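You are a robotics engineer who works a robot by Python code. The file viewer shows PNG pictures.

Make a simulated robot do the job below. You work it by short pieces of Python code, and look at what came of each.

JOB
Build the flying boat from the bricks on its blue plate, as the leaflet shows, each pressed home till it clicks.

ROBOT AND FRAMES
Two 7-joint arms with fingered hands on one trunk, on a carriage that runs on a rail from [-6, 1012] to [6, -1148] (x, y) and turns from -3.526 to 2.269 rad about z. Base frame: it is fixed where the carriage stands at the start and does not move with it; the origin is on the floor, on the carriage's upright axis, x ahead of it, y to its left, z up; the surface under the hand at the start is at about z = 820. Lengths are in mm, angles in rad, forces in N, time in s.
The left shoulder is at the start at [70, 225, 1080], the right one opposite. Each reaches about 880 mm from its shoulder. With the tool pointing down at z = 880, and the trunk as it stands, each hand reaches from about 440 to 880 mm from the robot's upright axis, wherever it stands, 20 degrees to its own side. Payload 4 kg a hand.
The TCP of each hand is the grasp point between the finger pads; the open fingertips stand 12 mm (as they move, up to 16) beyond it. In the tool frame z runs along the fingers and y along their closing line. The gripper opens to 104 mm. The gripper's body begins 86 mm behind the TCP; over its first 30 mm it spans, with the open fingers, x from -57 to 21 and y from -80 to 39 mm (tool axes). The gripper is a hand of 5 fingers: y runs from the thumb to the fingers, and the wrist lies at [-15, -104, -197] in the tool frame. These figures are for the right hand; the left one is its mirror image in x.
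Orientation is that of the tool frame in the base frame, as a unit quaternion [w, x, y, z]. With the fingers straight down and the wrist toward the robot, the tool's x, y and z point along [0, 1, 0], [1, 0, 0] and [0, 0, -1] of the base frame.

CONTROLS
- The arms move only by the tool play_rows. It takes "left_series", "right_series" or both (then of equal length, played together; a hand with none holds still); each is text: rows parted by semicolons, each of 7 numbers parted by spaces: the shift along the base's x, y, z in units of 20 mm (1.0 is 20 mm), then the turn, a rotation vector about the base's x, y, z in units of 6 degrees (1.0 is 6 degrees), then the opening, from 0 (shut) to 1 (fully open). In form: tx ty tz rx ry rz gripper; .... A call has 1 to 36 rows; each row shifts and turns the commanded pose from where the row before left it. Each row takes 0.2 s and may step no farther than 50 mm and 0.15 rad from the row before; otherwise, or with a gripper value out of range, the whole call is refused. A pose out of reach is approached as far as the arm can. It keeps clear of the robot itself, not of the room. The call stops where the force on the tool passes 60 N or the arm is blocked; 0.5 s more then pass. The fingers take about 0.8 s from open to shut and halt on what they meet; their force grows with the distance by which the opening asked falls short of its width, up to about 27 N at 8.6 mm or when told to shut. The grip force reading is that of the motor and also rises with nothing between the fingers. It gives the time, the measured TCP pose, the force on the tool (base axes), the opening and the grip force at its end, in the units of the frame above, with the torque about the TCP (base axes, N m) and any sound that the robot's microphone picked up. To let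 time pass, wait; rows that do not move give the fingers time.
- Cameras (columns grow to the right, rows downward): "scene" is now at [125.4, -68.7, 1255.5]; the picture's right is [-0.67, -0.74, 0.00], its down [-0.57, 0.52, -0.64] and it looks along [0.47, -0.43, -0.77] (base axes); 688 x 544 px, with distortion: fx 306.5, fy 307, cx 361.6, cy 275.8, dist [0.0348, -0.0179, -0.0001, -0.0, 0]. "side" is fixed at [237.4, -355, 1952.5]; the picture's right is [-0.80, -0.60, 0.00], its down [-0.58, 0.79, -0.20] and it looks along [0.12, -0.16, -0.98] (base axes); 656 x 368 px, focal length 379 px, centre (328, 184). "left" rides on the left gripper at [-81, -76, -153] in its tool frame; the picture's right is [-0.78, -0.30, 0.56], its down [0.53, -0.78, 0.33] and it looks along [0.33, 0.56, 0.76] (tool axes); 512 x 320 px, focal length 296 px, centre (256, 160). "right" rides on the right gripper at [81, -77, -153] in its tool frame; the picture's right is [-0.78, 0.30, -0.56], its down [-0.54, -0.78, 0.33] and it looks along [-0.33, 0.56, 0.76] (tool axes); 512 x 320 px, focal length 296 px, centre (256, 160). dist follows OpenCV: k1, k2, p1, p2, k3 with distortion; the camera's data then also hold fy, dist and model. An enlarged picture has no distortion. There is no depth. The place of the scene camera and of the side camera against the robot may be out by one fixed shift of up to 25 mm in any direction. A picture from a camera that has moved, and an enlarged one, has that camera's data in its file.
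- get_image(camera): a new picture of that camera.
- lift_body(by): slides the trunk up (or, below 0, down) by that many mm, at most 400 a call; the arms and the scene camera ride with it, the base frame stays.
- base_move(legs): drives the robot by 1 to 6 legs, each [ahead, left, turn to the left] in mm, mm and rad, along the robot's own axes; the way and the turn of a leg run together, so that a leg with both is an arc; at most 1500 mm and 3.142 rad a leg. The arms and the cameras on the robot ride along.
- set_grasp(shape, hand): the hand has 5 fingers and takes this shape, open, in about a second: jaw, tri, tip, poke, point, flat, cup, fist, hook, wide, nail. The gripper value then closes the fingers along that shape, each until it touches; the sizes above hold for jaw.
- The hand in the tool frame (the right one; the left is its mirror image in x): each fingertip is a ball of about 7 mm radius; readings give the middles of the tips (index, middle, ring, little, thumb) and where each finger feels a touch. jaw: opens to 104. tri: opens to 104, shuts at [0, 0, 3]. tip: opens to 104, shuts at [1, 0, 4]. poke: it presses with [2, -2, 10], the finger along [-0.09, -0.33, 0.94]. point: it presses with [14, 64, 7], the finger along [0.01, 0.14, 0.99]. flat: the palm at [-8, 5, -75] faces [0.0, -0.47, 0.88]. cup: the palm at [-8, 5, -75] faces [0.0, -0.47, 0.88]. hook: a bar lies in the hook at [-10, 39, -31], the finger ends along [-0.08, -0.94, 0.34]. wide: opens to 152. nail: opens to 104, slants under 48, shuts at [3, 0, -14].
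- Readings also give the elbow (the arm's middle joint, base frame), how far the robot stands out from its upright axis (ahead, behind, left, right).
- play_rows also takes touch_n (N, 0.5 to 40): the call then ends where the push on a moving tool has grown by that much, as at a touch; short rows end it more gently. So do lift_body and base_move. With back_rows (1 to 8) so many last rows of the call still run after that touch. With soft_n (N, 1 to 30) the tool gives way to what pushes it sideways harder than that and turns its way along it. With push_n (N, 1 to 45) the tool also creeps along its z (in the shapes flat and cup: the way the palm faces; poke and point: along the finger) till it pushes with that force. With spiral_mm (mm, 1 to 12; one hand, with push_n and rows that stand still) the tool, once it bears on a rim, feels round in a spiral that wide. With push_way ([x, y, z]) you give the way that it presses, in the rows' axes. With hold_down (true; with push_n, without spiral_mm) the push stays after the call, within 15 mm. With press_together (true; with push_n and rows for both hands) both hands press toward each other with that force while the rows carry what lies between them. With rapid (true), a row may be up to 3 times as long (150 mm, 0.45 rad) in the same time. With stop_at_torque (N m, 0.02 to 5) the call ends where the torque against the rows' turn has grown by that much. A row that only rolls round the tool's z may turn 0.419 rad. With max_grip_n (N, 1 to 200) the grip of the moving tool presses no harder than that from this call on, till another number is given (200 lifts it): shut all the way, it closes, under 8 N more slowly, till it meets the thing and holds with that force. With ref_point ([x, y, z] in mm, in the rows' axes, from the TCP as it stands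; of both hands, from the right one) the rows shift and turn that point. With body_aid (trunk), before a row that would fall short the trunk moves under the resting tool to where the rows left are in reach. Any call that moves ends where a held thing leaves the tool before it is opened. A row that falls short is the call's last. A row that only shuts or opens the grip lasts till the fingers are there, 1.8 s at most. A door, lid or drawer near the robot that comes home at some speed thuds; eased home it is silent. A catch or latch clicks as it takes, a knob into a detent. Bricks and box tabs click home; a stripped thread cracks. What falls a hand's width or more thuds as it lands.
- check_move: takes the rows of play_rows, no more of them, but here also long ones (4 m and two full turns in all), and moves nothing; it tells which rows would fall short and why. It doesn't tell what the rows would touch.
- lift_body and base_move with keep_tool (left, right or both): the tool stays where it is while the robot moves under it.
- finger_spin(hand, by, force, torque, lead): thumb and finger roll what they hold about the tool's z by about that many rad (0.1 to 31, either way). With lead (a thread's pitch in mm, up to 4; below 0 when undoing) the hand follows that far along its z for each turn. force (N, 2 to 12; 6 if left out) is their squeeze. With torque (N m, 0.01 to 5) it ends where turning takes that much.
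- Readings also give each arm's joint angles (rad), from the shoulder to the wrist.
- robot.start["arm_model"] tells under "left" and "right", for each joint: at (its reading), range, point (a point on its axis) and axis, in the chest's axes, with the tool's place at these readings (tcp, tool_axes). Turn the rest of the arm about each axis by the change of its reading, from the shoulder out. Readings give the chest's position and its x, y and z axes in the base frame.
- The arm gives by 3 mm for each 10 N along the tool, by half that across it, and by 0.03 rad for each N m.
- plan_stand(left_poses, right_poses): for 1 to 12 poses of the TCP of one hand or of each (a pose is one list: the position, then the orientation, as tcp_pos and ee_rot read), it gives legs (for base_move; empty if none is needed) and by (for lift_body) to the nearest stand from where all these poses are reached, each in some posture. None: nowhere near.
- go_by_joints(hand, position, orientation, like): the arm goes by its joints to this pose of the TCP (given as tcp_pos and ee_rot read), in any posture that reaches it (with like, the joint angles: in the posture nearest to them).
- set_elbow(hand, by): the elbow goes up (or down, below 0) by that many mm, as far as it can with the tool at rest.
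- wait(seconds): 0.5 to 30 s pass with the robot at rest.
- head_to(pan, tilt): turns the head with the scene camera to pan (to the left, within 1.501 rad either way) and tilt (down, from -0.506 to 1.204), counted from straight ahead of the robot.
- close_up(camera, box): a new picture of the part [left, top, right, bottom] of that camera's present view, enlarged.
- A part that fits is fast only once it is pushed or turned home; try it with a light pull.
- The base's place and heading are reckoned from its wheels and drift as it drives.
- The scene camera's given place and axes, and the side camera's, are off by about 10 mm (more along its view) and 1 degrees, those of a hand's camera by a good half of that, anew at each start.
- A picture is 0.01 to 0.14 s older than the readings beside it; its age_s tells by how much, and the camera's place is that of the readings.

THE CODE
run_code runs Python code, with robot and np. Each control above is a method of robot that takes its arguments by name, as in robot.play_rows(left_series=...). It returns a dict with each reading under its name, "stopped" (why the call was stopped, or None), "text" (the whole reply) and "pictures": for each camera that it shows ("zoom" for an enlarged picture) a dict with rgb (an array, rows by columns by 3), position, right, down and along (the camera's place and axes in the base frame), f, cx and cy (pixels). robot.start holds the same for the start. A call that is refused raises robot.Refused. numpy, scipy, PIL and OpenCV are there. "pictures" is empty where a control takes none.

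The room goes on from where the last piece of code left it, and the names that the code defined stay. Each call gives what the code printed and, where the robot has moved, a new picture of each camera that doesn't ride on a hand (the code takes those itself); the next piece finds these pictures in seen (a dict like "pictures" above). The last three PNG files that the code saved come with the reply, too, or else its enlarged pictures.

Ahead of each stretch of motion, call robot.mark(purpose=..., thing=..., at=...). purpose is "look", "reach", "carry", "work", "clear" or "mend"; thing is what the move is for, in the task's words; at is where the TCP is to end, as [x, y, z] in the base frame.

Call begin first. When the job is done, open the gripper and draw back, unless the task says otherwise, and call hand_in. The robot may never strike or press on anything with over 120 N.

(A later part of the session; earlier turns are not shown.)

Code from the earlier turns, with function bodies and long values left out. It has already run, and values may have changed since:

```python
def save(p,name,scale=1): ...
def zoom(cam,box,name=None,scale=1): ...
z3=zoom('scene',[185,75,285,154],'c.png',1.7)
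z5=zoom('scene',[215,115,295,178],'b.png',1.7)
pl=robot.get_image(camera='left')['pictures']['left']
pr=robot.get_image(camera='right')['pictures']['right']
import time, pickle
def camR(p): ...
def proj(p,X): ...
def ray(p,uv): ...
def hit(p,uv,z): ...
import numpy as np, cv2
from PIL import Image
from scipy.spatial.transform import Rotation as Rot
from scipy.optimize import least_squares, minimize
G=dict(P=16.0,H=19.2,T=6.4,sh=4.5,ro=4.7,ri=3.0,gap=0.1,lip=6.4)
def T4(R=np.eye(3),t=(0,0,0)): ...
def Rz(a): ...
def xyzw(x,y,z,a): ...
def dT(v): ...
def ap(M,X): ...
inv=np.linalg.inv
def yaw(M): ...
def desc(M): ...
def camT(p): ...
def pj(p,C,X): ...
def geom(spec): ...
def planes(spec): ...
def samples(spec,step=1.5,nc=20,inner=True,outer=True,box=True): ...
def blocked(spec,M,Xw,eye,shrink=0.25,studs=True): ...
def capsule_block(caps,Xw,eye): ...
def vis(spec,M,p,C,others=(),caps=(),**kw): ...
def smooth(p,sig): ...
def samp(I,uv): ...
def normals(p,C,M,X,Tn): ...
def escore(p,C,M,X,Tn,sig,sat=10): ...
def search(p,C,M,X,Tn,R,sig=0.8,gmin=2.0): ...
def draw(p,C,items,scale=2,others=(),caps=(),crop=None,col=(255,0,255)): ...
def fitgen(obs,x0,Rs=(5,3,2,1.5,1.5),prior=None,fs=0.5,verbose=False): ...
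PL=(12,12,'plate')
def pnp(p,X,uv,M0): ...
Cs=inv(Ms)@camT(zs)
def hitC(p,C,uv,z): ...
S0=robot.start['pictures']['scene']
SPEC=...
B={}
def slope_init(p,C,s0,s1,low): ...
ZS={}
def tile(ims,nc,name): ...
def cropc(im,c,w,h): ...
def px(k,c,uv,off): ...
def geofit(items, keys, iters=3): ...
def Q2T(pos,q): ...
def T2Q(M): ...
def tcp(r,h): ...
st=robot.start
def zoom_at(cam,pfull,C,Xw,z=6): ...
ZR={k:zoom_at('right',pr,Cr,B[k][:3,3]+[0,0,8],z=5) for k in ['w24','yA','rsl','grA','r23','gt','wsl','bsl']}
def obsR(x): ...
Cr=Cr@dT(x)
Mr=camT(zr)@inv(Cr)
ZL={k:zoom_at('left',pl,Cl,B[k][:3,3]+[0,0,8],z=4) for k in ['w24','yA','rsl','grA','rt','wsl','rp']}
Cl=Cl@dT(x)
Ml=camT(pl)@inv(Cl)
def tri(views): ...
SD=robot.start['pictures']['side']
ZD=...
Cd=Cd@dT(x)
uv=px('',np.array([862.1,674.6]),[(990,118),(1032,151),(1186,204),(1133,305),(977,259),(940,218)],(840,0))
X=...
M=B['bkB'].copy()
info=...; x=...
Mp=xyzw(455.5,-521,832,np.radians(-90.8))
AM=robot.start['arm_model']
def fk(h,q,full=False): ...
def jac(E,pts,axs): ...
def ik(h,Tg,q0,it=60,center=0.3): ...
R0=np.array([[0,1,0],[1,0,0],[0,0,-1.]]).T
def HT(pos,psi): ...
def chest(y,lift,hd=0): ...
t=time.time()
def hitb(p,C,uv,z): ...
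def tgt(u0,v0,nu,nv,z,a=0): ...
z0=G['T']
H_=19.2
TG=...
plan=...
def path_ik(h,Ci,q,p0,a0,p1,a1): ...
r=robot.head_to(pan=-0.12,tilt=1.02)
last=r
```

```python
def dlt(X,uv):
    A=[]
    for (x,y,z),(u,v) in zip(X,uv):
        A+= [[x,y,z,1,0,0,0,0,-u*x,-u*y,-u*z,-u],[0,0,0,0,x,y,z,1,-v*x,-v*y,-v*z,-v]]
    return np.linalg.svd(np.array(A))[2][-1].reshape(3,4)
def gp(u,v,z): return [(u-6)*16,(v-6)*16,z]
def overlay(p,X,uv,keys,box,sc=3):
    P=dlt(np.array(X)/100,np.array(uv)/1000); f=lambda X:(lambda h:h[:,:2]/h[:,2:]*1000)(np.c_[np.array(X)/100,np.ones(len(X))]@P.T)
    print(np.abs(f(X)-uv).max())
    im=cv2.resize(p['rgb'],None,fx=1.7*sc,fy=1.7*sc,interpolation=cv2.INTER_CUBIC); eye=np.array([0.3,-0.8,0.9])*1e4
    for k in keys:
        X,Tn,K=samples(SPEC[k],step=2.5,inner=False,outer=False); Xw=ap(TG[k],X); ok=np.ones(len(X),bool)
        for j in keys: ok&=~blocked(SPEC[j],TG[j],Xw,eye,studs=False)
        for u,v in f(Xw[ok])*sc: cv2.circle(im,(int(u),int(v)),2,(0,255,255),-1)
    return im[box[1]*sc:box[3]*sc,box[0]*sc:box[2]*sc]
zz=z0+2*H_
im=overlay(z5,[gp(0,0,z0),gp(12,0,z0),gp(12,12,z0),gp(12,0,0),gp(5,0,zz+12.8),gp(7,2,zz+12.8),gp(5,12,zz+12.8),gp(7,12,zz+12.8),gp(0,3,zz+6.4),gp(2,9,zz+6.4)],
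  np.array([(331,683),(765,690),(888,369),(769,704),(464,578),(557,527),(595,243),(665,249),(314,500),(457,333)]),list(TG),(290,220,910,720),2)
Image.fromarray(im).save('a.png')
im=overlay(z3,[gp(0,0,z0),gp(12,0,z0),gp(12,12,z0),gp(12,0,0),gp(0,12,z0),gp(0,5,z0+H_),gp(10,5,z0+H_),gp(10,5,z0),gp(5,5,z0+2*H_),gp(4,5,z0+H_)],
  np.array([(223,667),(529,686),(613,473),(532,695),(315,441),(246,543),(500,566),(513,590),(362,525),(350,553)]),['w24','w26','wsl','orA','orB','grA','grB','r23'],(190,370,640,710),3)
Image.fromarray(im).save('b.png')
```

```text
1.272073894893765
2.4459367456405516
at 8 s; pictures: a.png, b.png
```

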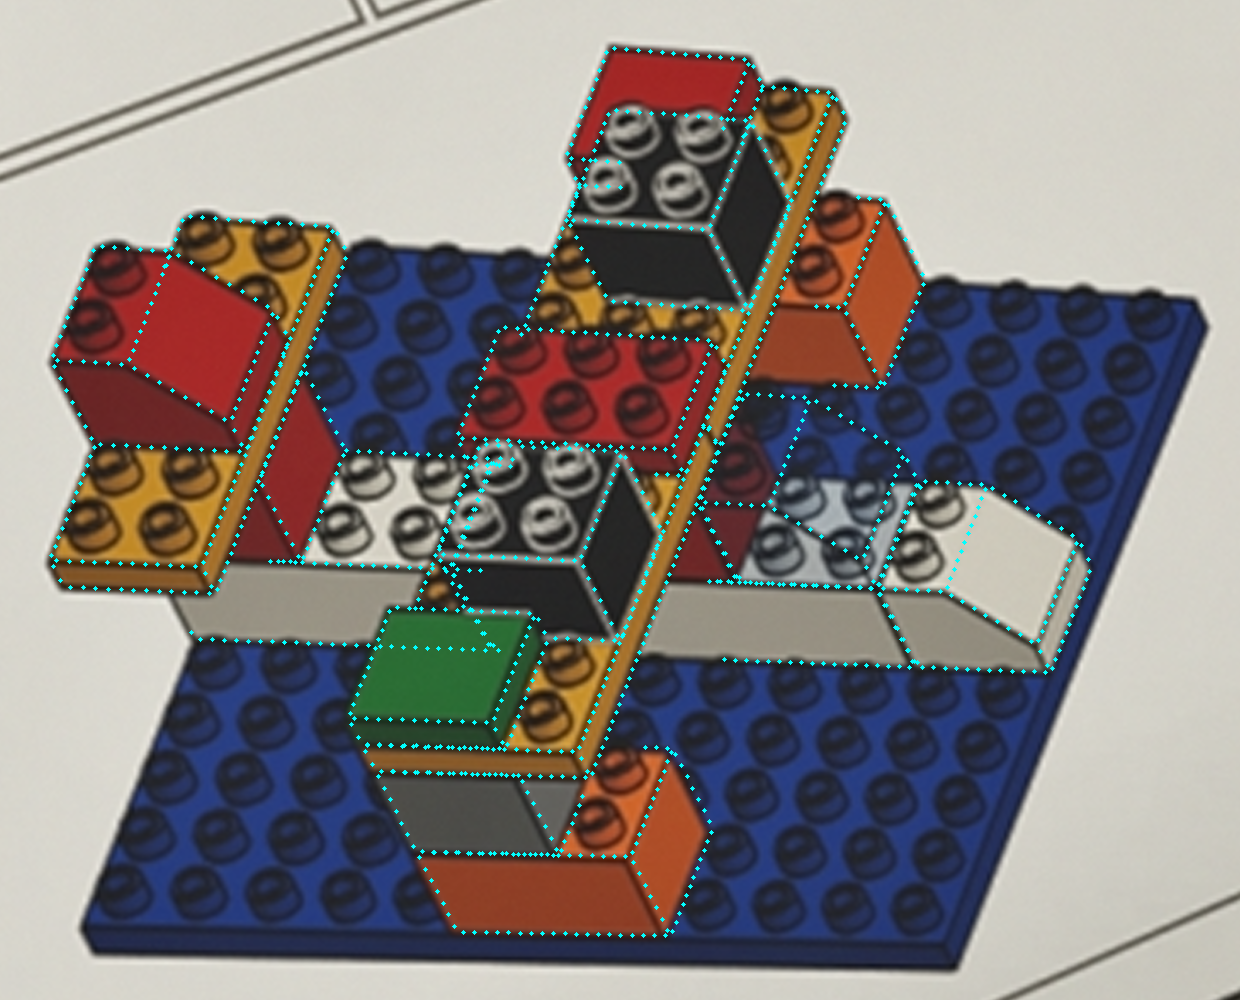

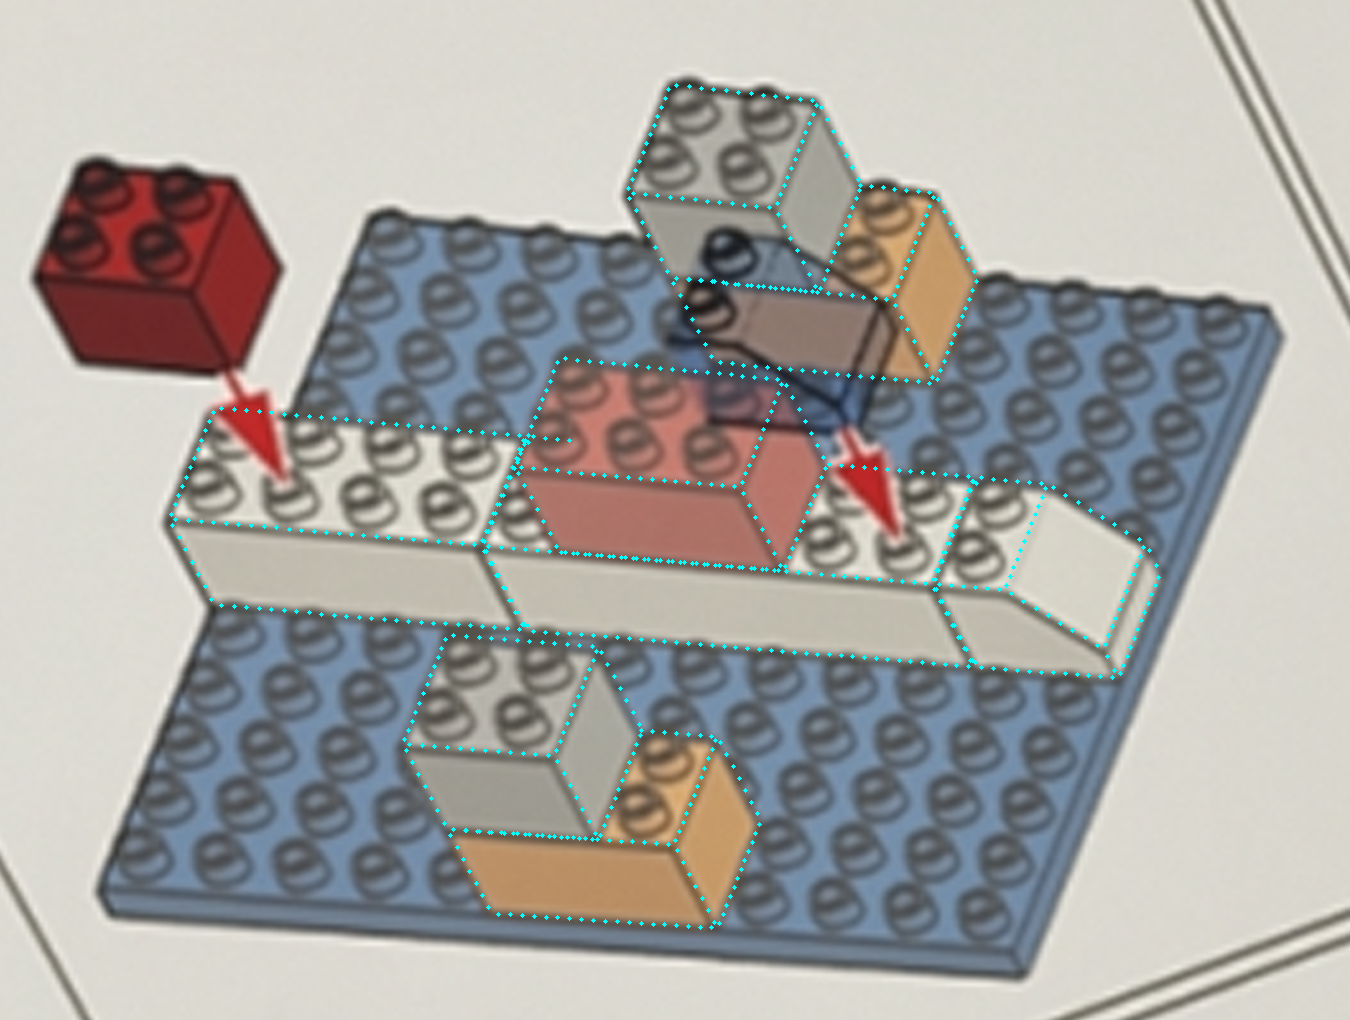

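```python
lib2=r'''
SPEC['pl']=PL
def world(excl=()): return [(k,SPEC[k],B[k]) for k in B if k not in excl]
def near_others(k,excl=(),d=130):
    c=B[k][:3,3]; return [(SPEC[j],B[j]) for j in B if j!=k and j!='pl' and j not in excl and (np.linalg.norm(B[j][:3,3]-c)<d or (k=='pl' and np.linalg.norm(B[j][:3,3]-c)<170))]
def inview(p,C,k,mar=0):
    a,b,h,_,_=geom(SPEC[k]); X=ap(B[k],[(i*a,j*b,h) for i in np.linspace(-1,1,9 if k=='pl' else 3) for j in np.linspace(-1,1,9 if k=='pl' else 3)])
    uv=pj(p,C,X); H,W=p['rgb'].shape[:2]
    return (((X-C[:3,3])@C[:3,2]>20)&(uv[:,0]>-mar)&(uv[:,0]<W+mar)&(uv[:,1]>-mar)&(uv[:,1]<H+mar)).any()
def coarse(p,C,excl=(),R=16,caps=(),sig=1.0):
    I=smooth(p,sig); gx=cv2.Sobel(I,cv2.CV_32F,1,0)/8; gy=cv2.Sobel(I,cv2.CV_32F,0,1)/8; U=[];N=[]
    for k,s,M in world(excl):
        if not inview(p,C,k): continue
        X,Tn,K=vis(s,M,p,C,near_others(k,excl),caps,step=3,inner=False,outer=False)
        if len(X): u,n=normals(p,C,M,X,Tn); U.append(u);N.append(n)
    U=np.vstack(U);N=np.vstack(N); H,W=I.shape[:2]; S=np.zeros((2*R+1,2*R+1))
    for i in range(-R,R+1):
        for j in range(-R,R+1):
            a=np.clip((U[:,1]+i).astype(int),0,H-1); b=np.clip((U[:,0]+j).astype(int),0,W-1)
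            S[i+R,j+R]=np.log1p(np.linalg.norm(gx[a,b]*N[:,:1]+gy[a,b]*N[:,1:],axis=1)/5).mean()
    i,j=np.unravel_index(S.argmax(),S.shape); di,dj=i-R,j-R
    return C@dT([0,0,0,di/p['f'],-dj/p['f'],0]),(dj,di,round(S.max(),2),round(float(np.median(S)),2))
def fitcam(ps,C,excl=(),Rs=(3,2,1.5),caps=(),sp=(5,0.02),only=None):
    it=[(p,k) for p in ps for k in B if k not in excl and (only is None or k in only) and inview(p,C,k)]
    oth={k:near_others(k,excl) for k in set(k for p,k in it)}
    def kw(p,k):
        res=np.linalg.norm(B[k][:3,3]-C[:3,3])/p['f']
        if res>1.0: return dict(step=3,inner=False,outer=False)
        return dict(step=max(1.0,4*res),nc=8 if res>0.3 else 16)
    kws=[kw(p,k) for p,k in it]
    def obs(x):
        Cx=C@dT(x); return [(p,Cx,SPEC[k],B[k],oth[k],caps,w) for (p,k),w in zip(it,kws)]
    x,info=fitgen(obs,np.zeros(6),Rs=Rs,prior=lambda x:np.r_[x[:3]/sp[0],x[3:]/sp[1]])
    return C@dT(x),info
def show(p,C,scale=2,extra=(),excl=(),caps=()):
    return draw(p,C,[(s,M) for k,s,M in world(excl) if inview(p,C,k)]+list(extra),scale=scale,caps=caps)
'''
open('lib2.py','w').write(lib2); exec(lib2)
B['pl']=np.eye(4); B0={k:v.copy() for k,v in B.items()}
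S1=robot.get_image(camera='scene')['pictures']['scene']
X=np.array([(-96,-96,6),(96,-96,6),(96,96,6),(-96,96,6),B['w24'][:3,3]+[0,0,19],B['orA'][:3,3]+[0,0,19],B['grB'][:3,3]+[0,0,19],B['bkA'][:3,3]+[0,0,19]])
M,e=pnp(S1,X,np.array([(317,338),(407,331),(394,258),(316,263),(192,234),(145,362),(553,315),(499,238)]),Mp); print(desc(M),e)
C=inv(M)@camT(S1); C,i=coarse(S1,C,R=4); print(i); C,i=fitcam([S1],C); print(desc(camT(S1)@inv(C)),i)
ZS1={k:zoom_at('scene',S1,C,B[k][:3,3]+[0,0,8]) for k in B}
t=time.time(); C,i=fitcam([ZS1[k] for k in ['pl','w24','yA','grA','wsl','yB','y26','w26','grB']],C,Rs=(4,2,1.5),excl=('bkB','rp','orA')); print(desc(camT(S1)@inv(C)),i,time.time()-t); Cs1=C
for k in B:
    if k=='pl': continue
    vs=[(ZS[k],Cs),(ZS1[k],Cs1)]+([(ZR[k],Cr)] if k in ZR else [])+([(ZL[k],Cl)] if k in ZL else [])
    x,info=fitgen(lambda x:[(p,C,SPEC[k],B[k]@dT(x),(),(),{}) for p,C in vs],np.zeros(6),Rs=(4,2,1.5))
    print(k,desc(B[k]@dT(x)),x[:3],'%.2f'%info['inl'])
    if k in('bkB','rp','orA'): B[k]=B[k]@dT(x)
```

```text
pos [ 469.08 -502.38  814.04] yaw -91.08 tilt(zx,zy) 0.06 -0.80 1.293570384849204
(np.int64(0), np.int64(0), np.float64(1.7), 1.13)
pos [ 467.58 -502.06  815.68] yaw -91.22 tilt(zx,zy) -0.86 -0.53 {'n': 2104, 'med': 0.2834706113181233, 'inl': 0.7908745247148289, 'sd': array([1.06 , 1.671, 0.354, 0.002, 0.001, 0.   ])}
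pos [ 467.89 -501.66  816.31] yaw -91.27 tilt(zx,zy) -0.58 -0.43 {'n': 10264, 'med': 0.4305263897216074, 'inl': 0.6329890880748247, 'sd': array([0.094, 0.167, 0.036, 0.   , 0.   , 0.   ])} 2.8971056938171387
w24 pos [-398.14  204.44   -0.17] yaw -51.72 tilt(zx,zy) -0.10 -0.17 [-0.166  0.177 -0.166] 0.90
yA pos [-315.8    98.09   -0.03] yaw -4.36 tilt(zx,zy) -0.02 -0.28 [-0.034 -0.097 -0.035] 0.83
rt pos [-386.33   31.54   -0.12] yaw -55.01 tilt(zx,zy) -0.37 -0.21 [-0.003 -0.004 -0.121] 0.86
grA pos [-310.93  -29.99   -0.12] yaw -64.17 tilt(zx,zy) -0.06 -0.17 [-0.111  0.091 -0.116] 0.79
r23 pos [-224.58    2.65    0.08] yaw -89.77 tilt(zx,zy) -0.21 -0.07 [0.055 0.002 0.081] 0.82
gt pos [-171.23   28.9     0.49] yaw -24.48 tilt(zx,zy) -0.02 -0.43 [-0.115 -0.62   0.491] 0.86
rp pos [-477.94   11.17  -12.5 ] yaw -40.41 tilt(zx,zy) -0.03 0.12 [-0.077  0.163 -0.333] 0.73
orA pos [-435.22 -108.68  -12.44] yaw -56.81 tilt(zx,zy) -0.41 -0.10 [-0.068  0.211 -0.268] 0.82
yB pos [ 14.4  200.3    0.39] yaw -114.07 tilt(zx,zy) -0.03 -0.05 [ 0.735 -0.236  0.385] 0.94
r22 pos [172.27 123.87   0.13] yaw -16.91 tilt(zx,zy) -0.14 -0.55 [-0.162  0.045  0.128] 0.84
orB pos [169.06  32.43   0.26] yaw -126.37 tilt(zx,zy) -0.18 -0.22 [ 0.397 -0.132  0.255] 0.91
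y26 pos [317.59  33.79   0.16] yaw -37.86 tilt(zx,zy) -0.33 -0.26 [-0.151 -0.471  0.162] 0.91
w26 pos [202.45 -73.65   0.28] yaw 3.44 tilt(zx,zy) -0.05 -0.37 [-0.455 -0.32   0.284] 0.84
grB pos [413.36 -90.55   0.11] yaw -10.88 tilt(zx,zy) -0.35 -0.21 [-0.021 -0.497  0.114] 0.75
rsl pos [-280.14  164.16   -0.03] yaw 145.80 tilt(zx,zy) -0.14 -0.85 [ 0.137 -0.439 -0.031] 0.88
bsl pos [-136.35 -104.48    0.1 ] yaw -11.12 tilt(zx,zy) 0.32 0.51 [-0.1   -0.22   0.099] 0.61
wsl pos [-123.8   243.39    0.1 ] yaw -172.14 tilt(zx,zy) 0.15 -0.35 [0.102 0.011 0.103] 0.86
bkA pos [367.24 125.48  -0.43] yaw -0.01 tilt(zx,zy) -0.02 -0.25 [ 0.727  0.439 -0.428] 0.77
bkB pos [425.03  28.33  -4.91] yaw 41.65 tilt(zx,zy) 20.22 0.30 [-1.176  0.636  0.098] 0.56
at 8 s; pictures: 088_zoom.png, 089_zoom.png, 090_zoom.png
```

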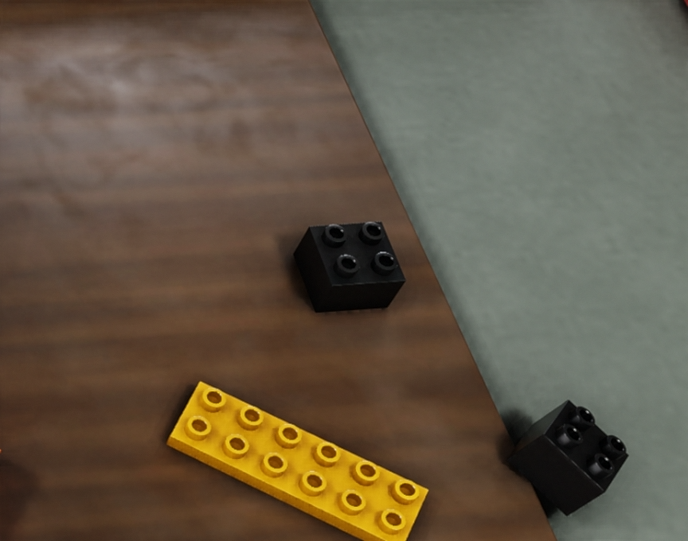

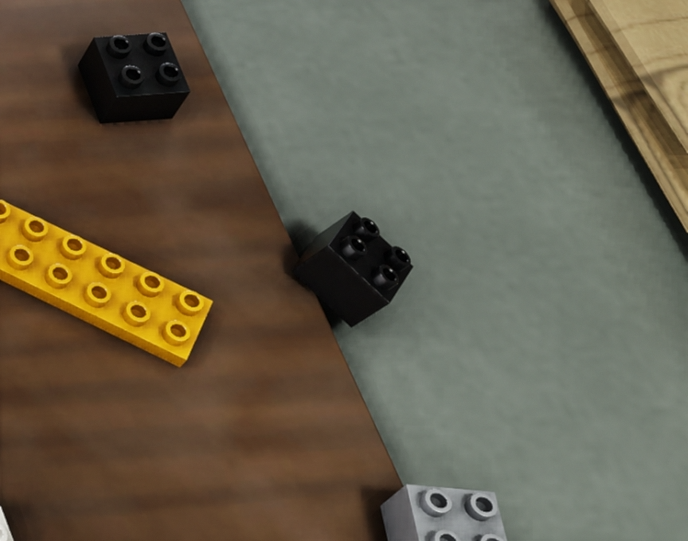

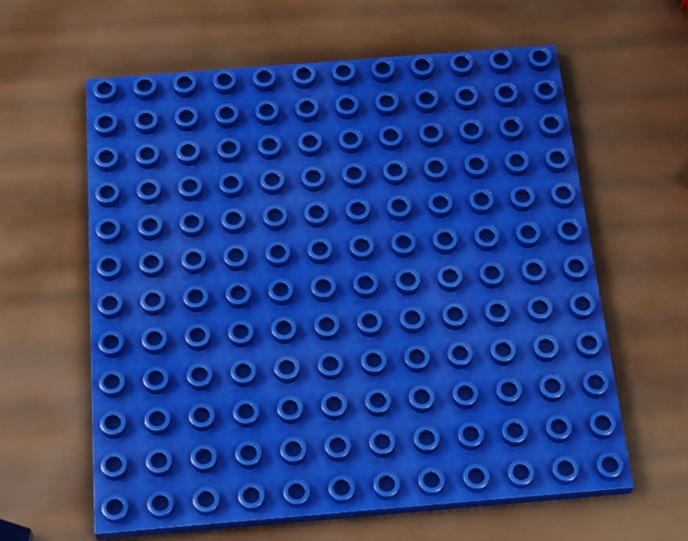

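```python
MASK={}
def handmask(h):
    m=np.ones((320,512),np.uint8)
    poly=np.array([(268,145),(290,130),(345,112),(390,112),(420,148),(512,195),(512,320),(215,320),(230,298),(280,275),(292,240),(325,210),(335,195),(300,185),(268,165)])
    if h=='left': poly=np.c_[512-poly[:,0]+0,poly[:,1]-10]; poly[poly[:,1]>=305,1]=320
    cv2.fillPoly(m,[poly.astype(np.int32)],0); return m.astype(bool)
for h in('left','right'): MASK[h]=handmask(h)
def addmask(p,h,pf):
    H,W=p['rgb'].shape[:2]; u=(np.arange(W)+.5-p['cx'])/p['f']*pf['f']+pf['cx']; v=(np.arange(H)+.5-p['cy'])/p['f']*pf['f']+pf['cy']
    p['mask']=MASK[h][np.clip(v.astype(int),0,319)][:,np.clip(u.astype(int),0,511)]; return p
def grab(h):
    p=robot.get_image(camera=h)['pictures'][h]
    return addmask(p,h,p) if h in MASK else p
PL1=grab('left'); PR1=grab('right')
for h,p,p0 in(('left',PL1,pl),('right',PR1,pr)):
    print(h,(inv(tcp(last,h))@camT(p))[:3],(inv(tcp(st,h))@camT(p0))[:3,3])
im=[show(p,inv(M)@camT(p)) for p,M in((PL1,Ml),(PR1,Mr))]
for i,p in zip(im,(PL1,PR1)): i[~cv2.resize(p['mask'].astype(np.uint8),None,fx=2,fy=2).astype(bool),1]=60
tile(im,1,'a.png')
```

```text
left [[  -0.774    0.537    0.336  -81.157]
 [  -0.297   -0.776    0.557  -76.091]
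 [   0.56     0.331    0.76  -153.6  ]] [ -81.5  -76.  -155.4]
right [[  -0.776   -0.535   -0.334   81.531]
 [   0.297   -0.777    0.556  -75.94 ]
 [  -0.556    0.332    0.761 -153.   ]] [  81.383  -74.783 -153.421]
at 8 s; pictures: a.png
```

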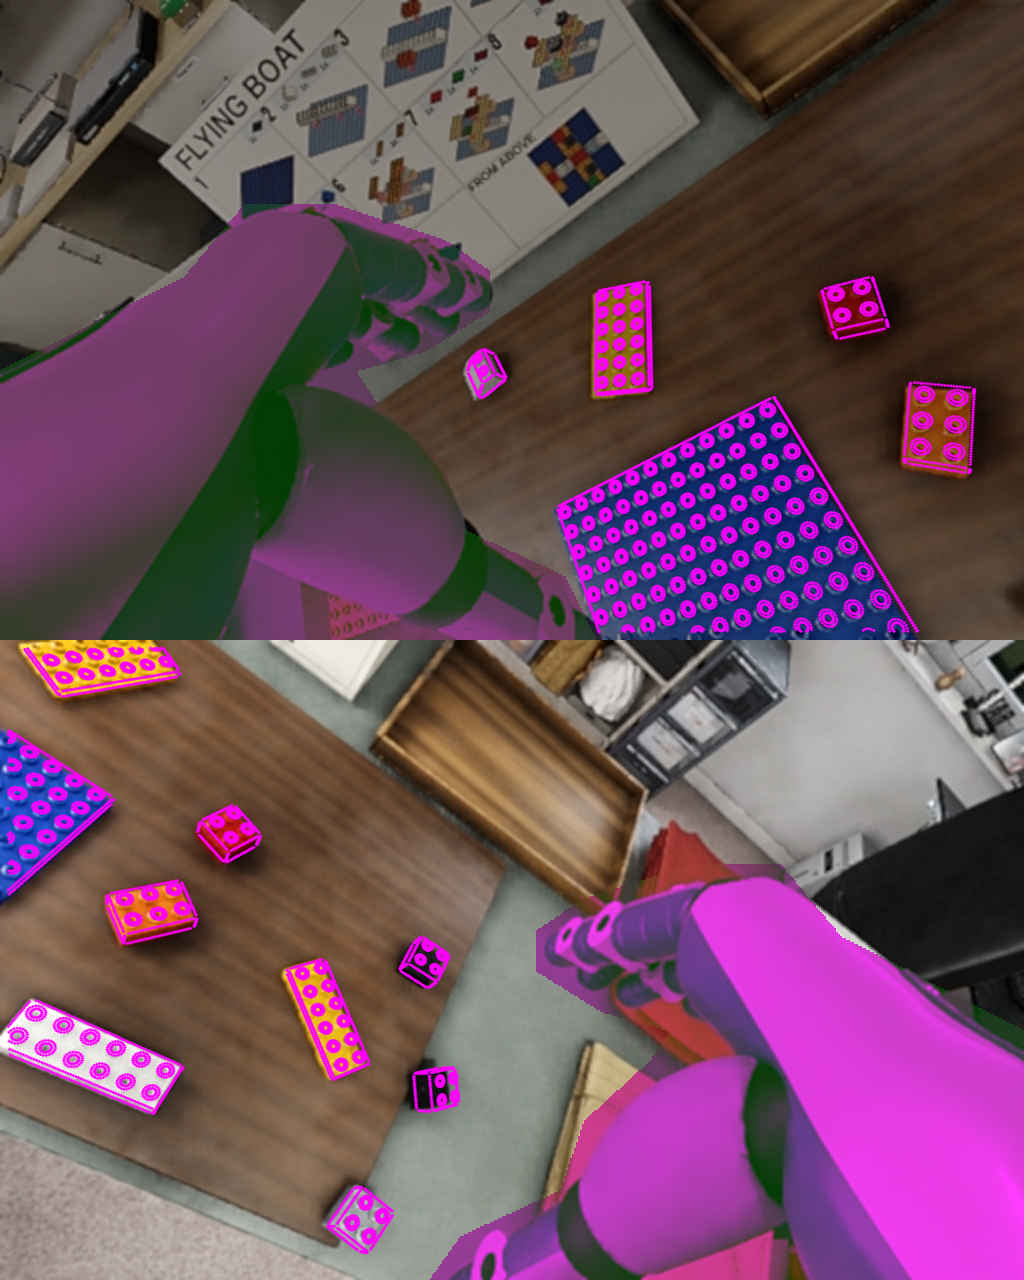

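```python
MS={'left':[],'right':[]}
def mount(h):
    A=np.array(MS[h]); R=Rot.from_matrix(A[:,:3,:3]).mean().as_matrix(); doc=np.array([81,-76.7,-153]) if h=='right' else np.array([-81,-76.3,-153])
    return T4(R,(A[:,:3,3].sum(0)+3*doc)/(len(A)+3))
MS['left']+=[inv(tcp(last,'left'))@camT(PL1),inv(tcp(st,'left'))@camT(pl)]; MS['right']+=[inv(tcp(last,'right'))@camT(PR1),inv(tcp(st,'right'))@camT(pr)]
CAL={'left':np.eye(4),'right':np.eye(4)}; OBS=[('left',camT(pl),Cl,0),('right',camT(pr),Cr,0)]
def register(h,C0=None,excl=(),zk=None,zf=3,rec=True,R=10,pf=None,nz=4):
    pf=pf or grab(h); Cn=camT(pf)
    C=C0 if C0 is not None else inv(Mp)@Cn@CAL[h]
    if R: C,i0=coarse(pf,C,excl,R=R)
    else: i0=None
    C,i1=fitcam([pf],C,excl,Rs=(3,2,1.5))
    cand=[]
    for k in B:
        if k in excl: continue
        for X in ([(a,b,6) for a in(-64,0,64) for b in(-64,0,64)] if k=='pl' else [(0,0,10)]):
            X=ap(B[k],X); u,v=pj(pf,C,X)[0]
            if 15<u<497 and 15<v<305 and pf['mask'][int(v),int(u)] and (X-C[:3,3])@C[:3,2]>0: cand.append((X,np.array([u,v])))
    sel=[]
    if cand:
        cand.sort(key=lambda c:np.linalg.norm(c[0]-C[:3,3])); sel=[cand[0]]
        while len(sel)<nz:
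            d=[min(np.linalg.norm(c[1]-s[1]) for s in sel) for c in cand]
            if max(d)<50: break
            sel.append(cand[int(np.argmax(d))])
    zs_=[addmask(zoom_at(h,pf,C,X,z=zf),h,pf) for X,_ in sel]
    if zs_: C,i2=fitcam(zs_,C,excl,Rs=(3,2,1.5))
    else: i2=i1
    if rec: OBS.append((h,Cn,C,1))
    print(h,'reg',i0,'n',i2['n'],'inl %.2f'%i2['inl'],'sd',i2['sd'][:3],'plate:',desc(Cn@CAL[h]@inv(C)))
    return pf,zs_,C
ZB=[832.0,3.0]
def calibrate(verbose=True):
    global Mp
    def unpack(x): return xyzw(x[0],x[1],x[2],x[3])@dT([0,0,0,x[20],x[21],0]),{'left':dT(x[4:10]),'right':dT(x[10:16])},xyzw(x[16],x[17],x[18],x[19])
    def res(x):
        M,K,D=unpack(x); o=[]
        for h,Cn,C,g in OBS:
            E=inv((M if g else M@D)@C)@Cn@K[h]; P=np.array([0,0,200.])
            o.append(np.r_[(ap(E,P)-P)/0.7,Rot.from_matrix(E[:3,:3]).as_rotvec()/0.003])
        o.append(np.r_[x[4:7]/4,x[7:10]/0.009,x[10:13]/4,x[13:16]/0.009,x[16:18]/2,x[18]/.5,x[19]/0.003,(x[2]-ZB[0])/ZB[1],x[20:22]/0.002])
        return np.concatenate(o)
    x0=np.zeros(22); x0[:4]=[455,-521,832,-np.pi/2]
    s=least_squares(res,x0,x_scale='jac',loss='soft_l1',f_scale=2); Mp,K,D=unpack(s.x); CAL.update(K); sd=np.sqrt(np.diag(np.linalg.inv(s.jac.T@s.jac)))
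    if verbose:
        print('Mp',desc(Mp),sd[:3]); print('L',s.x[4:7],np.degrees(s.x[7:10]),sd[4:7],'R',s.x[10:13],np.degrees(s.x[13:16]),sd[10:13])
        r=s.fun[:6*len(OBS)].reshape(-1,6)*[.7,.7,.7,.172,.172,.172]; print('rms',np.sqrt((r**2).mean(0)),'last',r[-1])
_=register('left',inv(Ml)@camT(PL1),pf=PL1); _=register('right',inv(Mr)@camT(PR1),pf=PR1); calibrate()
def chestT(r): return T4(np.array(r['chest axes']).T,r['chest position'])
Ci=inv(chestT(last)); ql=np.array(last['left_joint angles'])
for pos,a in [((620,-150,1020),-52),((560,-200,1050),-30),((665,-126,930),-52)]:
    q,e,m=ik('left',Ci@HT(pos,np.radians(a)),[0.95,0.98,-1.22,1.98,1.27,-0.9,-0.12],it=100); print(pos,q,e,m)
    print(np.array([ap(inv(Ci),fk('left',ql+(q-ql)*s)[:3,3]) for s in np.linspace(0,1,7)]).round())
```

```text
left reg (np.int64(-2), np.int64(2), np.float64(1.63), 0.77) n 3347 inl 0.70 sd [0.409 0.525 0.165] plate: pos [ 454.12 -507.64  832.98] yaw -90.62 tilt(zx,zy) 0.13 -0.81
right reg (np.int64(-2), np.int64(1), np.float64(1.65), 0.82) n 2078 inl 0.65 sd [0.555 0.474 0.262] plate: pos [ 455.23 -528.93  828.6 ] yaw -90.98 tilt(zx,zy) 0.00 0.01
Mp pos [ 454.96 -519.36  831.17] yaw -90.78 tilt(zx,zy) 0.00 -0.12 [3.385 3.413 2.206]
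L [ 4.73  -2.901 -1.566] [ 0.288  0.388 -0.144] [3.114 3.111 2.627] R [-3.287 -3.63  -3.296] [ 0.277 -0.496  0.102] [2.972 3.223 2.68 ]
rms [0.626 0.879 0.476 0.116 0.289 0.172] last [ 0.407  1.345  0.513  0.126 -0.333  0.184]
(620, -150, 1020) [ 1.106  0.959 -1.035  1.402  1.648 -1.124 -0.622] 1.7760712800836008e-07 0.8834455992227068
[[ 489. -554. 1127.]
 [ 414. -620. 1150.]
 [ 464. -643. 1284.]
 [ 637. -542. 1359.]
 [ 774. -353. 1275.]
 [ 754. -202. 1109.]
 [ 620. -150. 1020.]]
(560, -200, 1050) [ 1.123  1.105 -1.102  1.89   1.267 -1.059  0.227] 1.3474851632010765e-08 0.6229051940092523
[[ 489. -554. 1127.]
 [ 403. -610. 1140.]
 [ 416. -632. 1254.]
 [ 541. -565. 1333.]
 [ 664. -425. 1288.]
 [ 674. -284. 1156.]
 [ 560. -200. 1050.]]
(665, -126, 930) [ 1.007  0.762 -0.949  1.013  1.623 -1.092 -0.914] 8.782333985864003e-07 0.9153613125579609
[[ 489. -554. 1127.]
 [ 427. -631. 1151.]
 [ 498. -658. 1285.]
 [ 693. -541. 1348.]
 [ 834. -330. 1233.]
 [ 802. -169. 1037.]
 [ 665. -126.  930.]]
at 8 s; pictures: 098_zoom.png, 099_zoom.png, 100_zoom.png
```

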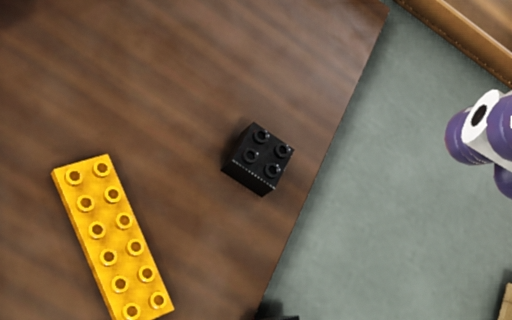

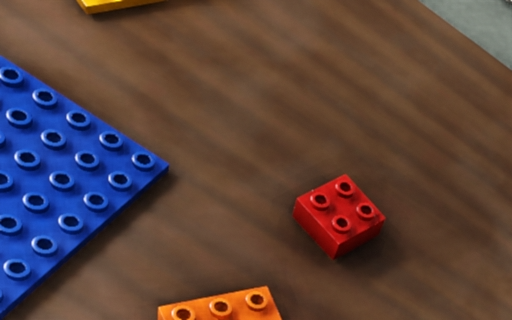

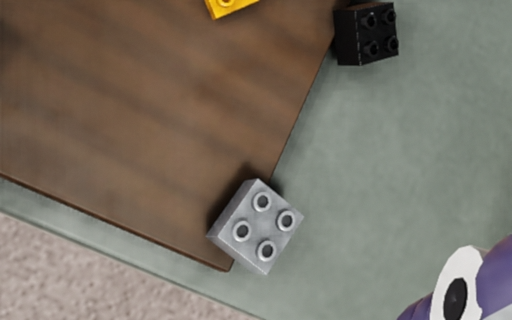

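```python
def rowstr(rows): return '; '.join(' '.join('%.4f'%v for v in r) for r in rows)
def poses2rows(T0,Ts,gs):
    rows=[]
    for T,g in zip(Ts,gs):
        rows.append(np.r_[(T[:3,3]-T0[:3,3])/20,np.degrees(Rot.from_matrix(T[:3,:3]@T0[:3,:3].T).as_rotvec())/6,g]); T0=T
    return rows
def chk(h,T0,wps,g=1):
    r=robot.check_move(**{h+'_series':rowstr(poses2rows(T0,[HT(p,np.radians(a)) for p,a in wps],[g]*len(wps)))}); print(r['text']); return r
T0=tcp(last,'left')
r=chk('left',T0,[((560,-200,1030),-25),((665,-126,930),-52),((665,-126,846),-52),((665,-126,900),-52),((455,-457,900),0),((455,-457,852),0),((455,-457,950),0),((353,-84,900),-90),((353,-84,850),-147)])
print(r.keys())
```

```text
left hand would fall short: row 2, 3, 4, 5, 8, 9 (row 2: joint 7 at its end (1 is at the shoulder); short by 118.0 mm and 0.349 rad; another posture of the arm reaches the last pose; with body_aid the robot looks for a place from which the rows are in reach)
left fingertips at the last pose, as now bent (base frame): [[301.0, -110.0, 848.0], [309.0, -125.0, 847.0], [318.0, -140.0, 851.0], [329.0, -151.0, 870.0], [403.0, -51.0, 849.0]]
dict_keys(['stopped', 'text', 'left hand would fall short', 'left fingertips at the last pose, as now bent (base frame)', 'pictures'])
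at 8 s; pictures: scene, side
```

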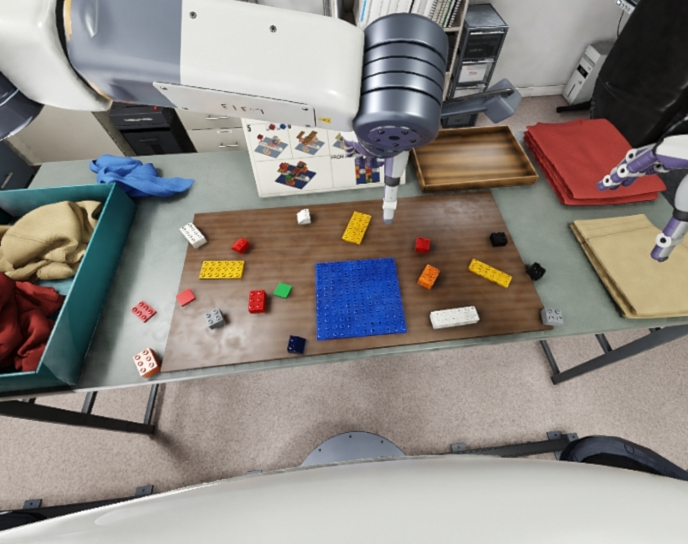

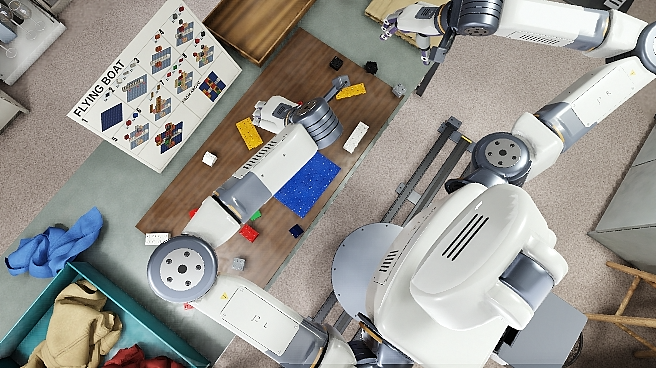

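```python
lib3=r'''
CMD={}; GR={'left':1.0,'right':1.0}; LOG=[]
def psi_of(T,ref=0.):
    R=T[:3,:3]@R0.T; a=np.arctan2(R[1,0]-R[0,1],R[0,0]+R[1,1]); return ref+(a-ref+np.pi)%(2*np.pi)-np.pi
REF={'left':np.radians(-75),'right':np.radians(75)}
def split(h,T):
    a=psi_of(T,REF[h]); t=Rot.from_matrix(T[:3,:3]@(Rz(a)@R0).T).as_rotvec(); return a,t
def brief(r,h):
    print('t %.1f'%r['time'],'stop:',r['stopped'],'| pos',r[h+'_tcp_pos'],'psi %.1f'%np.degrees(psi_of(tcp(r,h),REF[h])),'F',r[h+'_force'],'M',r[h+'_torque'],'w',r[h+'_width'],'gf',r[h+'_finger_force'],'q',np.round(r[h+'_joint angles'],2).tolist())
    std=('stopped','text','time','pictures','trunk travel left (down, up)','robot x, y, heading','stands out','chest position','chest axes','head pan, tilt')
    for k,v in r.items():
        if k in std: continue
        if k.split('_',1)[-1] in('tcp_pos','ee_rot','force','torque','width','finger_force','shape','fingertips','joint angles','elbow'): continue
        print('   ',k,':',v)
def play(h,Ts,gs,quiet=False,**kw):
    global last
    rows=poses2rows(CMD[h],Ts,gs); r=robot.play_rows(**{h+'_series':rowstr(rows)},**kw); last=r; LOG.append(r); GR[h]=gs[-1]
    if r['stopped'] or 'push_n' in kw: CMD[h]=tcp(r,h)
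    else: CMD[h]=Ts[-1].copy()
    if not quiet: brief(r,h)
    return r
def path(h,T1,via=(),g=None,v=42.,w=0.135,rot=(0,1),gwin=(0,0.7),T0=None,rad=35.):
    """smooth way through rounded corners; the turn runs over the part rot of the way"""
    T0=CMD[h] if T0 is None else T0; P=[T0[:3,3]]+[np.array(x,float) for x in via]+[T1[:3,3]]; pts=[P[0]]
    for i in range(1,len(P)-1):
        a,b,c=P[i-1],P[i],P[i+1]; la=np.linalg.norm(b-a)+1e-9; lc=np.linalg.norm(c-b)+1e-9
        s=b+(a-b)/la*min(rad,la*(0.7 if i==1 else .5)); e=b+(c-b)/lc*min(rad,lc*(0.7 if i==len(P)-2 else .5))
        pts+=[(1-t)**2*s+2*t*(1-t)*b+t*t*e for t in np.linspace(0,1,12)]
    pts=np.array(pts+[P[-1]]); S=np.r_[0,np.cumsum(np.linalg.norm(np.diff(pts,axis=0),axis=1)+1e-9)]; L=S[-1]
    a0,t0=split(h,T0); a1,t1=split(h,T1); ang=np.hypot(a1-a0,np.linalg.norm(t1-t0))
    s=np.linspace(0,1,801); f=np.clip((s-rot[0])/(rot[1]-rot[0]),0,1); f=0.5*f+0.5*f*f*(3-2*f)
    vloc=np.minimum(v,np.sqrt(2*16*np.minimum(s,1-s)*L+4.**2))
    dt=np.maximum(L/800/vloc[1:],ang*np.diff(f)/w); tt=np.r_[0,np.cumsum(dt)]; n=max(1,int(np.ceil(tt[-1])))
    g0=GR[h]; g=g0 if g is None else g; Ts=[];gs=[]
    for i in range(1,n+1):
        si=np.interp(i/n*tt[-1],tt,s); fi=np.interp(si,s,f); p=[np.interp(si*L,S,pts[:,j]) for j in range(3)]
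        Ts.append(T4(Rot.from_rotvec(t0+(t1-t0)*fi).as_matrix()@Rz(a0+(a1-a0)*fi)@R0,p))
        gs.append(g0+(g-g0)*np.clip((i/n-gwin[0])/(gwin[1]-gwin[0]),0,1))
    Ts[-1]=T1.copy(); return Ts,gs
def check(h,Ts,gs):
    r=robot.check_move(**{h+'_series':rowstr(poses2rows(CMD[h],Ts[:36],gs[:36]))}); t=r['text'].split('\n')[0]
    ok='would fall short: row' not in t
    if not ok: print('CHECK',t)
    return ok
def go(h,T1,via=(),g=None,kw={},**k):
    Ts,gs=path(h,T1,via,g,**k)
    for i in range(0,len(Ts),36):
        if not check(h,Ts[i:i+36],gs[i:i+36]): raise RuntimeError('short')
        r=play(h,Ts[i:i+36],gs[i:i+36],**kw)
        if r['stopped'] and not kw: raise RuntimeError('stopped '+str(r['stopped']))
    return r
def L3(p): return [round(float(x),1) for x in p]
'''
open('lib3.py','w').write(lib3); exec(lib3)
CMD['left']=tcp(last,'left'); CMD['right']=tcp(last,'right')
robot.mark(purpose='reach',thing='white 2x4 brick',at=L3((Mp@B['w24'])[:3,3]+[0,0,16]))
r=robot.set_grasp(shape='tri',hand='left'); print(r['left_fingertips'],r['left_width'])
Ts,gs=path('left',HT((550,-230,1030),np.radians(-20)),g=0.6); print(len(Ts)); print(robot.check_move(left_series=rowstr(poses2rows(CMD['left'],Ts,gs)))['text'])
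r=go('left',HT((550,-230,1030),np.radians(-20)),g=0.6); print(r['left_fingertips'],r['left_elbow'])
pf,zz_,C=register('left'); calibrate(); MS['left'].append(inv(tcp(last,'left'))@camT(pf))
Image.fromarray(show(pf,C)).save('a.png')
```

```text
[[-9.5, 57.6, 3.4], [9.3, 58.5, 4.0], [26.2, -5.4, -50.3], [37.5, -9.5, -54.5], [-0.2, -58.7, 2.0]] 101.9
11
every row is in reach
left fingertips at the last pose, as now bent (base frame): [[601.0, -258.0, 1028.0], [609.0, -242.0, 1027.0], [553.0, -203.0, 1081.0], [553.0, -192.0, 1087.0], [495.0, -209.0, 1029.0]]
t 11.4 stop: None | pos [548.5, -229.3, 1030.4] psi -20.0 F [0.4, 0.7, -0.5] M [0.03, -0.01, -0.01] w 62.2 gf 0.0 q [1.72, 1.07, -1.91, 1.99, -2.04, 0.83, -2.36]
    left joints allow a turn about the tool's z of : [0.349, -5.76]
[[-8.0, 39.4, 4.1], [9.3, 37.8, 3.8], [25.2, -6.9, -56.3], [35.9, -8.2, -62.3], [0.2, -38.6, 2.9]] [250.4, 55.8, 1297.0]
left reg (np.int64(-2), np.int64(1), np.float64(1.66), 0.79) n 1691 inl 0.77 sd [0.461 0.311 0.116] plate: pos [ 455.59 -517.27  832.94] yaw -90.81 tilt(zx,zy) 0.12 0.00
Mp pos [ 459.45 -519.16  831.56] yaw -90.86 tilt(zx,zy) -0.01 -0.15 [2.33  2.661 2.162]
L [ 4.105 -6.397  0.514] [ 0.33   0.318 -0.06 ] [2.581 2.397 2.17 ] R [-1.991 -6.715 -1.272] [ 0.267 -0.481  0.176] [2.711 2.507 2.294]
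rms [0.692 0.819 0.402 0.105 0.268 0.153] last [-0.732  0.135 -0.215  0.011  0.102 -0.034]
at 11 s; pictures: scene, side, a.png
```

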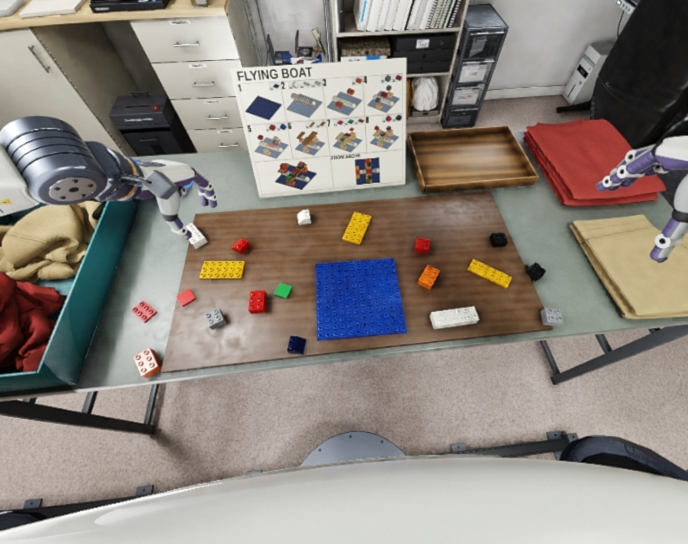

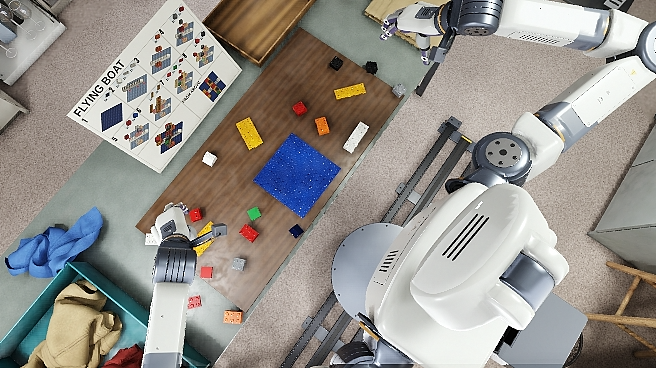

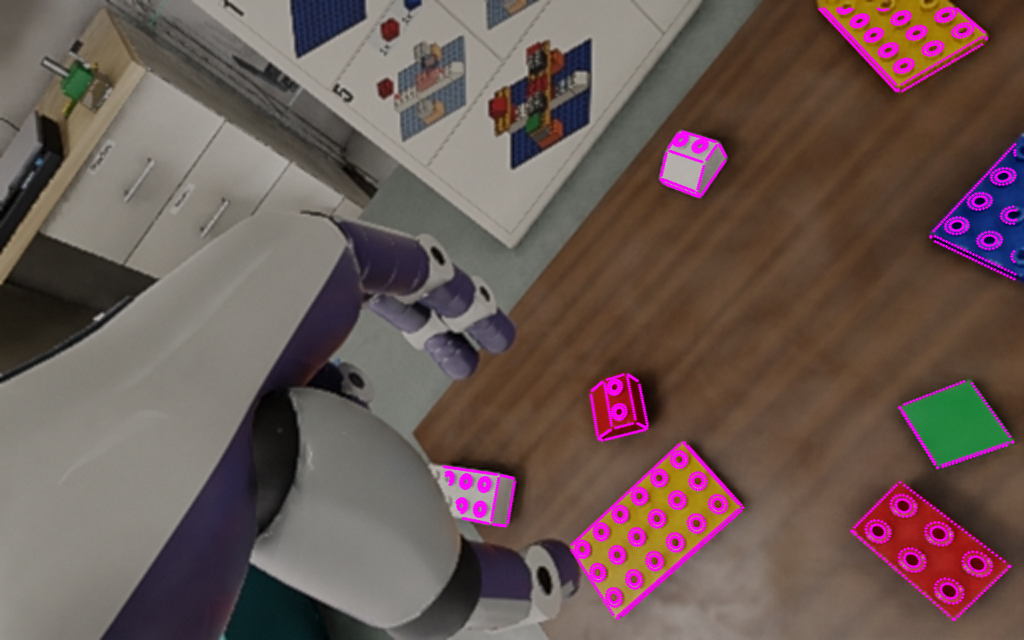

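```python
Ci=inv(chestT(last)); ql=np.array(last['left_joint angles'])
for pos,a in [((620,-160,990),-52),((640,-145,950),-52)]:
  for seed in ([0.95,0.98,-1.22,1.98,1.27,-0.9,-0.12],[1.5,0.8,-1.7,1.3,1.5,-0.9,-0.5],[1.7,0.6,-2.0,1.3,1.0,-0.7,0.]):
    q,e,m=ik('left',Ci@HT(pos,np.radians(a)),seed,it=100,center=0.0); print(pos,q,e,m)
    print(np.array([ap(inv(Ci),fk('left',ql+(q-ql)*s)[:3,3]) for s in np.linspace(0,1,7)]).round().tolist())
```

```text
(620, -160, 990) [ 1.114  0.954 -1.144  1.395  1.672 -1.022 -0.632] 1.0337737845138715e-06 0.9848182260179574
[[550.0, -230.0, 1030.0], [551.0, -335.0, 1092.0], [623.0, -347.0, 1200.0], [719.0, -253.0, 1243.0], [762.0, -137.0, 1170.0], [717.0, -101.0, 1046.0], [620.0, -160.0, 990.0]]
(620, -160, 990) [ 1.383  0.988 -1.563  1.395  1.885 -0.861 -0.674] 1.305673537681238e-05 0.9774390831253947
[[550.0, -230.0, 1030.0], [543.0, -325.0, 1079.0], [612.0, -339.0, 1173.0], [709.0, -255.0, 1208.0], [752.0, -145.0, 1143.0], [708.0, -105.0, 1035.0], [620.0, -160.0, 990.0]]
(620, -160, 990) [ 1.568  0.974 -1.847  1.395  2.051 -0.76  -0.733] 4.259459687931365e-06 0.7184345459212009
[[550.0, -230.0, 1030.0], [536.0, -321.0, 1071.0], [604.0, -337.0, 1156.0], [701.0, -260.0, 1187.0], [744.0, -153.0, 1126.0], [702.0, -110.0, 1028.0], [620.0, -160.0, 990.0]]
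(640, -145, 950) [ 1.08   0.884 -1.152  1.225  1.711 -0.991 -0.773] 8.273822322014568e-06 1.0164085784489165
[[550.0, -230.0, 1030.0], [558.0, -331.0, 1087.0], [638.0, -340.0, 1189.0], [739.0, -242.0, 1225.0], [781.0, -119.0, 1145.0], [733.0, -81.0, 1013.0], [640.0, -145.0, 950.0]]
(640, -145, 950) [ 1.307  0.916 -1.547  1.225  1.951 -0.842 -0.823] 2.619998918266624e-05 0.9110944013487452
[[550.0, -230.0, 1030.0], [549.0, -322.0, 1073.0], [627.0, -333.0, 1160.0], [729.0, -243.0, 1187.0], [770.0, -126.0, 1114.0], [723.0, -86.0, 999.0], [640.0, -145.0, 950.0]]
(640, -145, 950) [ 1.461  0.906 -1.81   1.225  2.133 -0.753 -0.887] 2.374616853922336e-05 0.7290420808088416
[[550.0, -230.0, 1030.0], [542.0, -318.0, 1065.0], [618.0, -331.0, 1143.0], [721.0, -246.0, 1165.0], [762.0, -133.0, 1094.0], [716.0, -90.0, 990.0], [640.0, -145.0, 950.0]]
at 11 s; pictures: none, as the robot has not moved
```

```python
T1=HT((620,-160,990),np.radians(-52))
r=robot.go_by_joints(hand='left',position=L3(T1[:3,3]),orientation=T2Q(T1),like=[1.568,0.974,-1.847,1.395,2.051,-0.76,-0.733]); last=r; brief(r,'left'); CMD['left']=T1
pf,zz_,C=register('left'); calibrate(); MS['left'].append(inv(tcp(last,'left'))@camT(pf)); print(MS['left'][-1][:3,3],MS['left'][-2][:3,3])
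Image.fromarray(show(pf,C)).save('a.png')
```

```text
t 17.3 stop: None | pos [619.2, -160.0, 990.9] psi -52.1 F [0.9, -0.3, 0.4] M [-0.04, 0.01, -0.01] w 62.2 gf 0.0 q [1.56, 0.97, -1.84, 1.4, 2.04, -0.76, -0.73]
left reg (np.int64(3), np.int64(1), np.float64(1.49), 0.73) n 1396 inl 0.79 sd [0.574 0.297 0.17 ] plate: pos [ 455.67 -517.11  831.96] yaw -90.93 tilt(zx,zy) -0.28 -0.28
Mp pos [ 459.34 -514.45  831.62] yaw -90.89 tilt(zx,zy) -0.09 -0.17 [1.156 1.797 2.189]
L [ 0.906 -3.163  1.685] [ 0.371  0.321 -0.087] [1.8   1.634 1.866] R [-5.777 -8.363 -3.1  ] [ 0.32  -0.482  0.224] [2.357 1.623 2.059]
rms [0.759 0.791 0.825 0.104 0.259 0.143] last [-0.105 -0.09  -1.688  0.026 -0.173  0.111]
[ -79.915  -76.57  -153.207] [ -80.619  -73.577 -154.845]
at 17 s; pictures: scene, side, a.png
```

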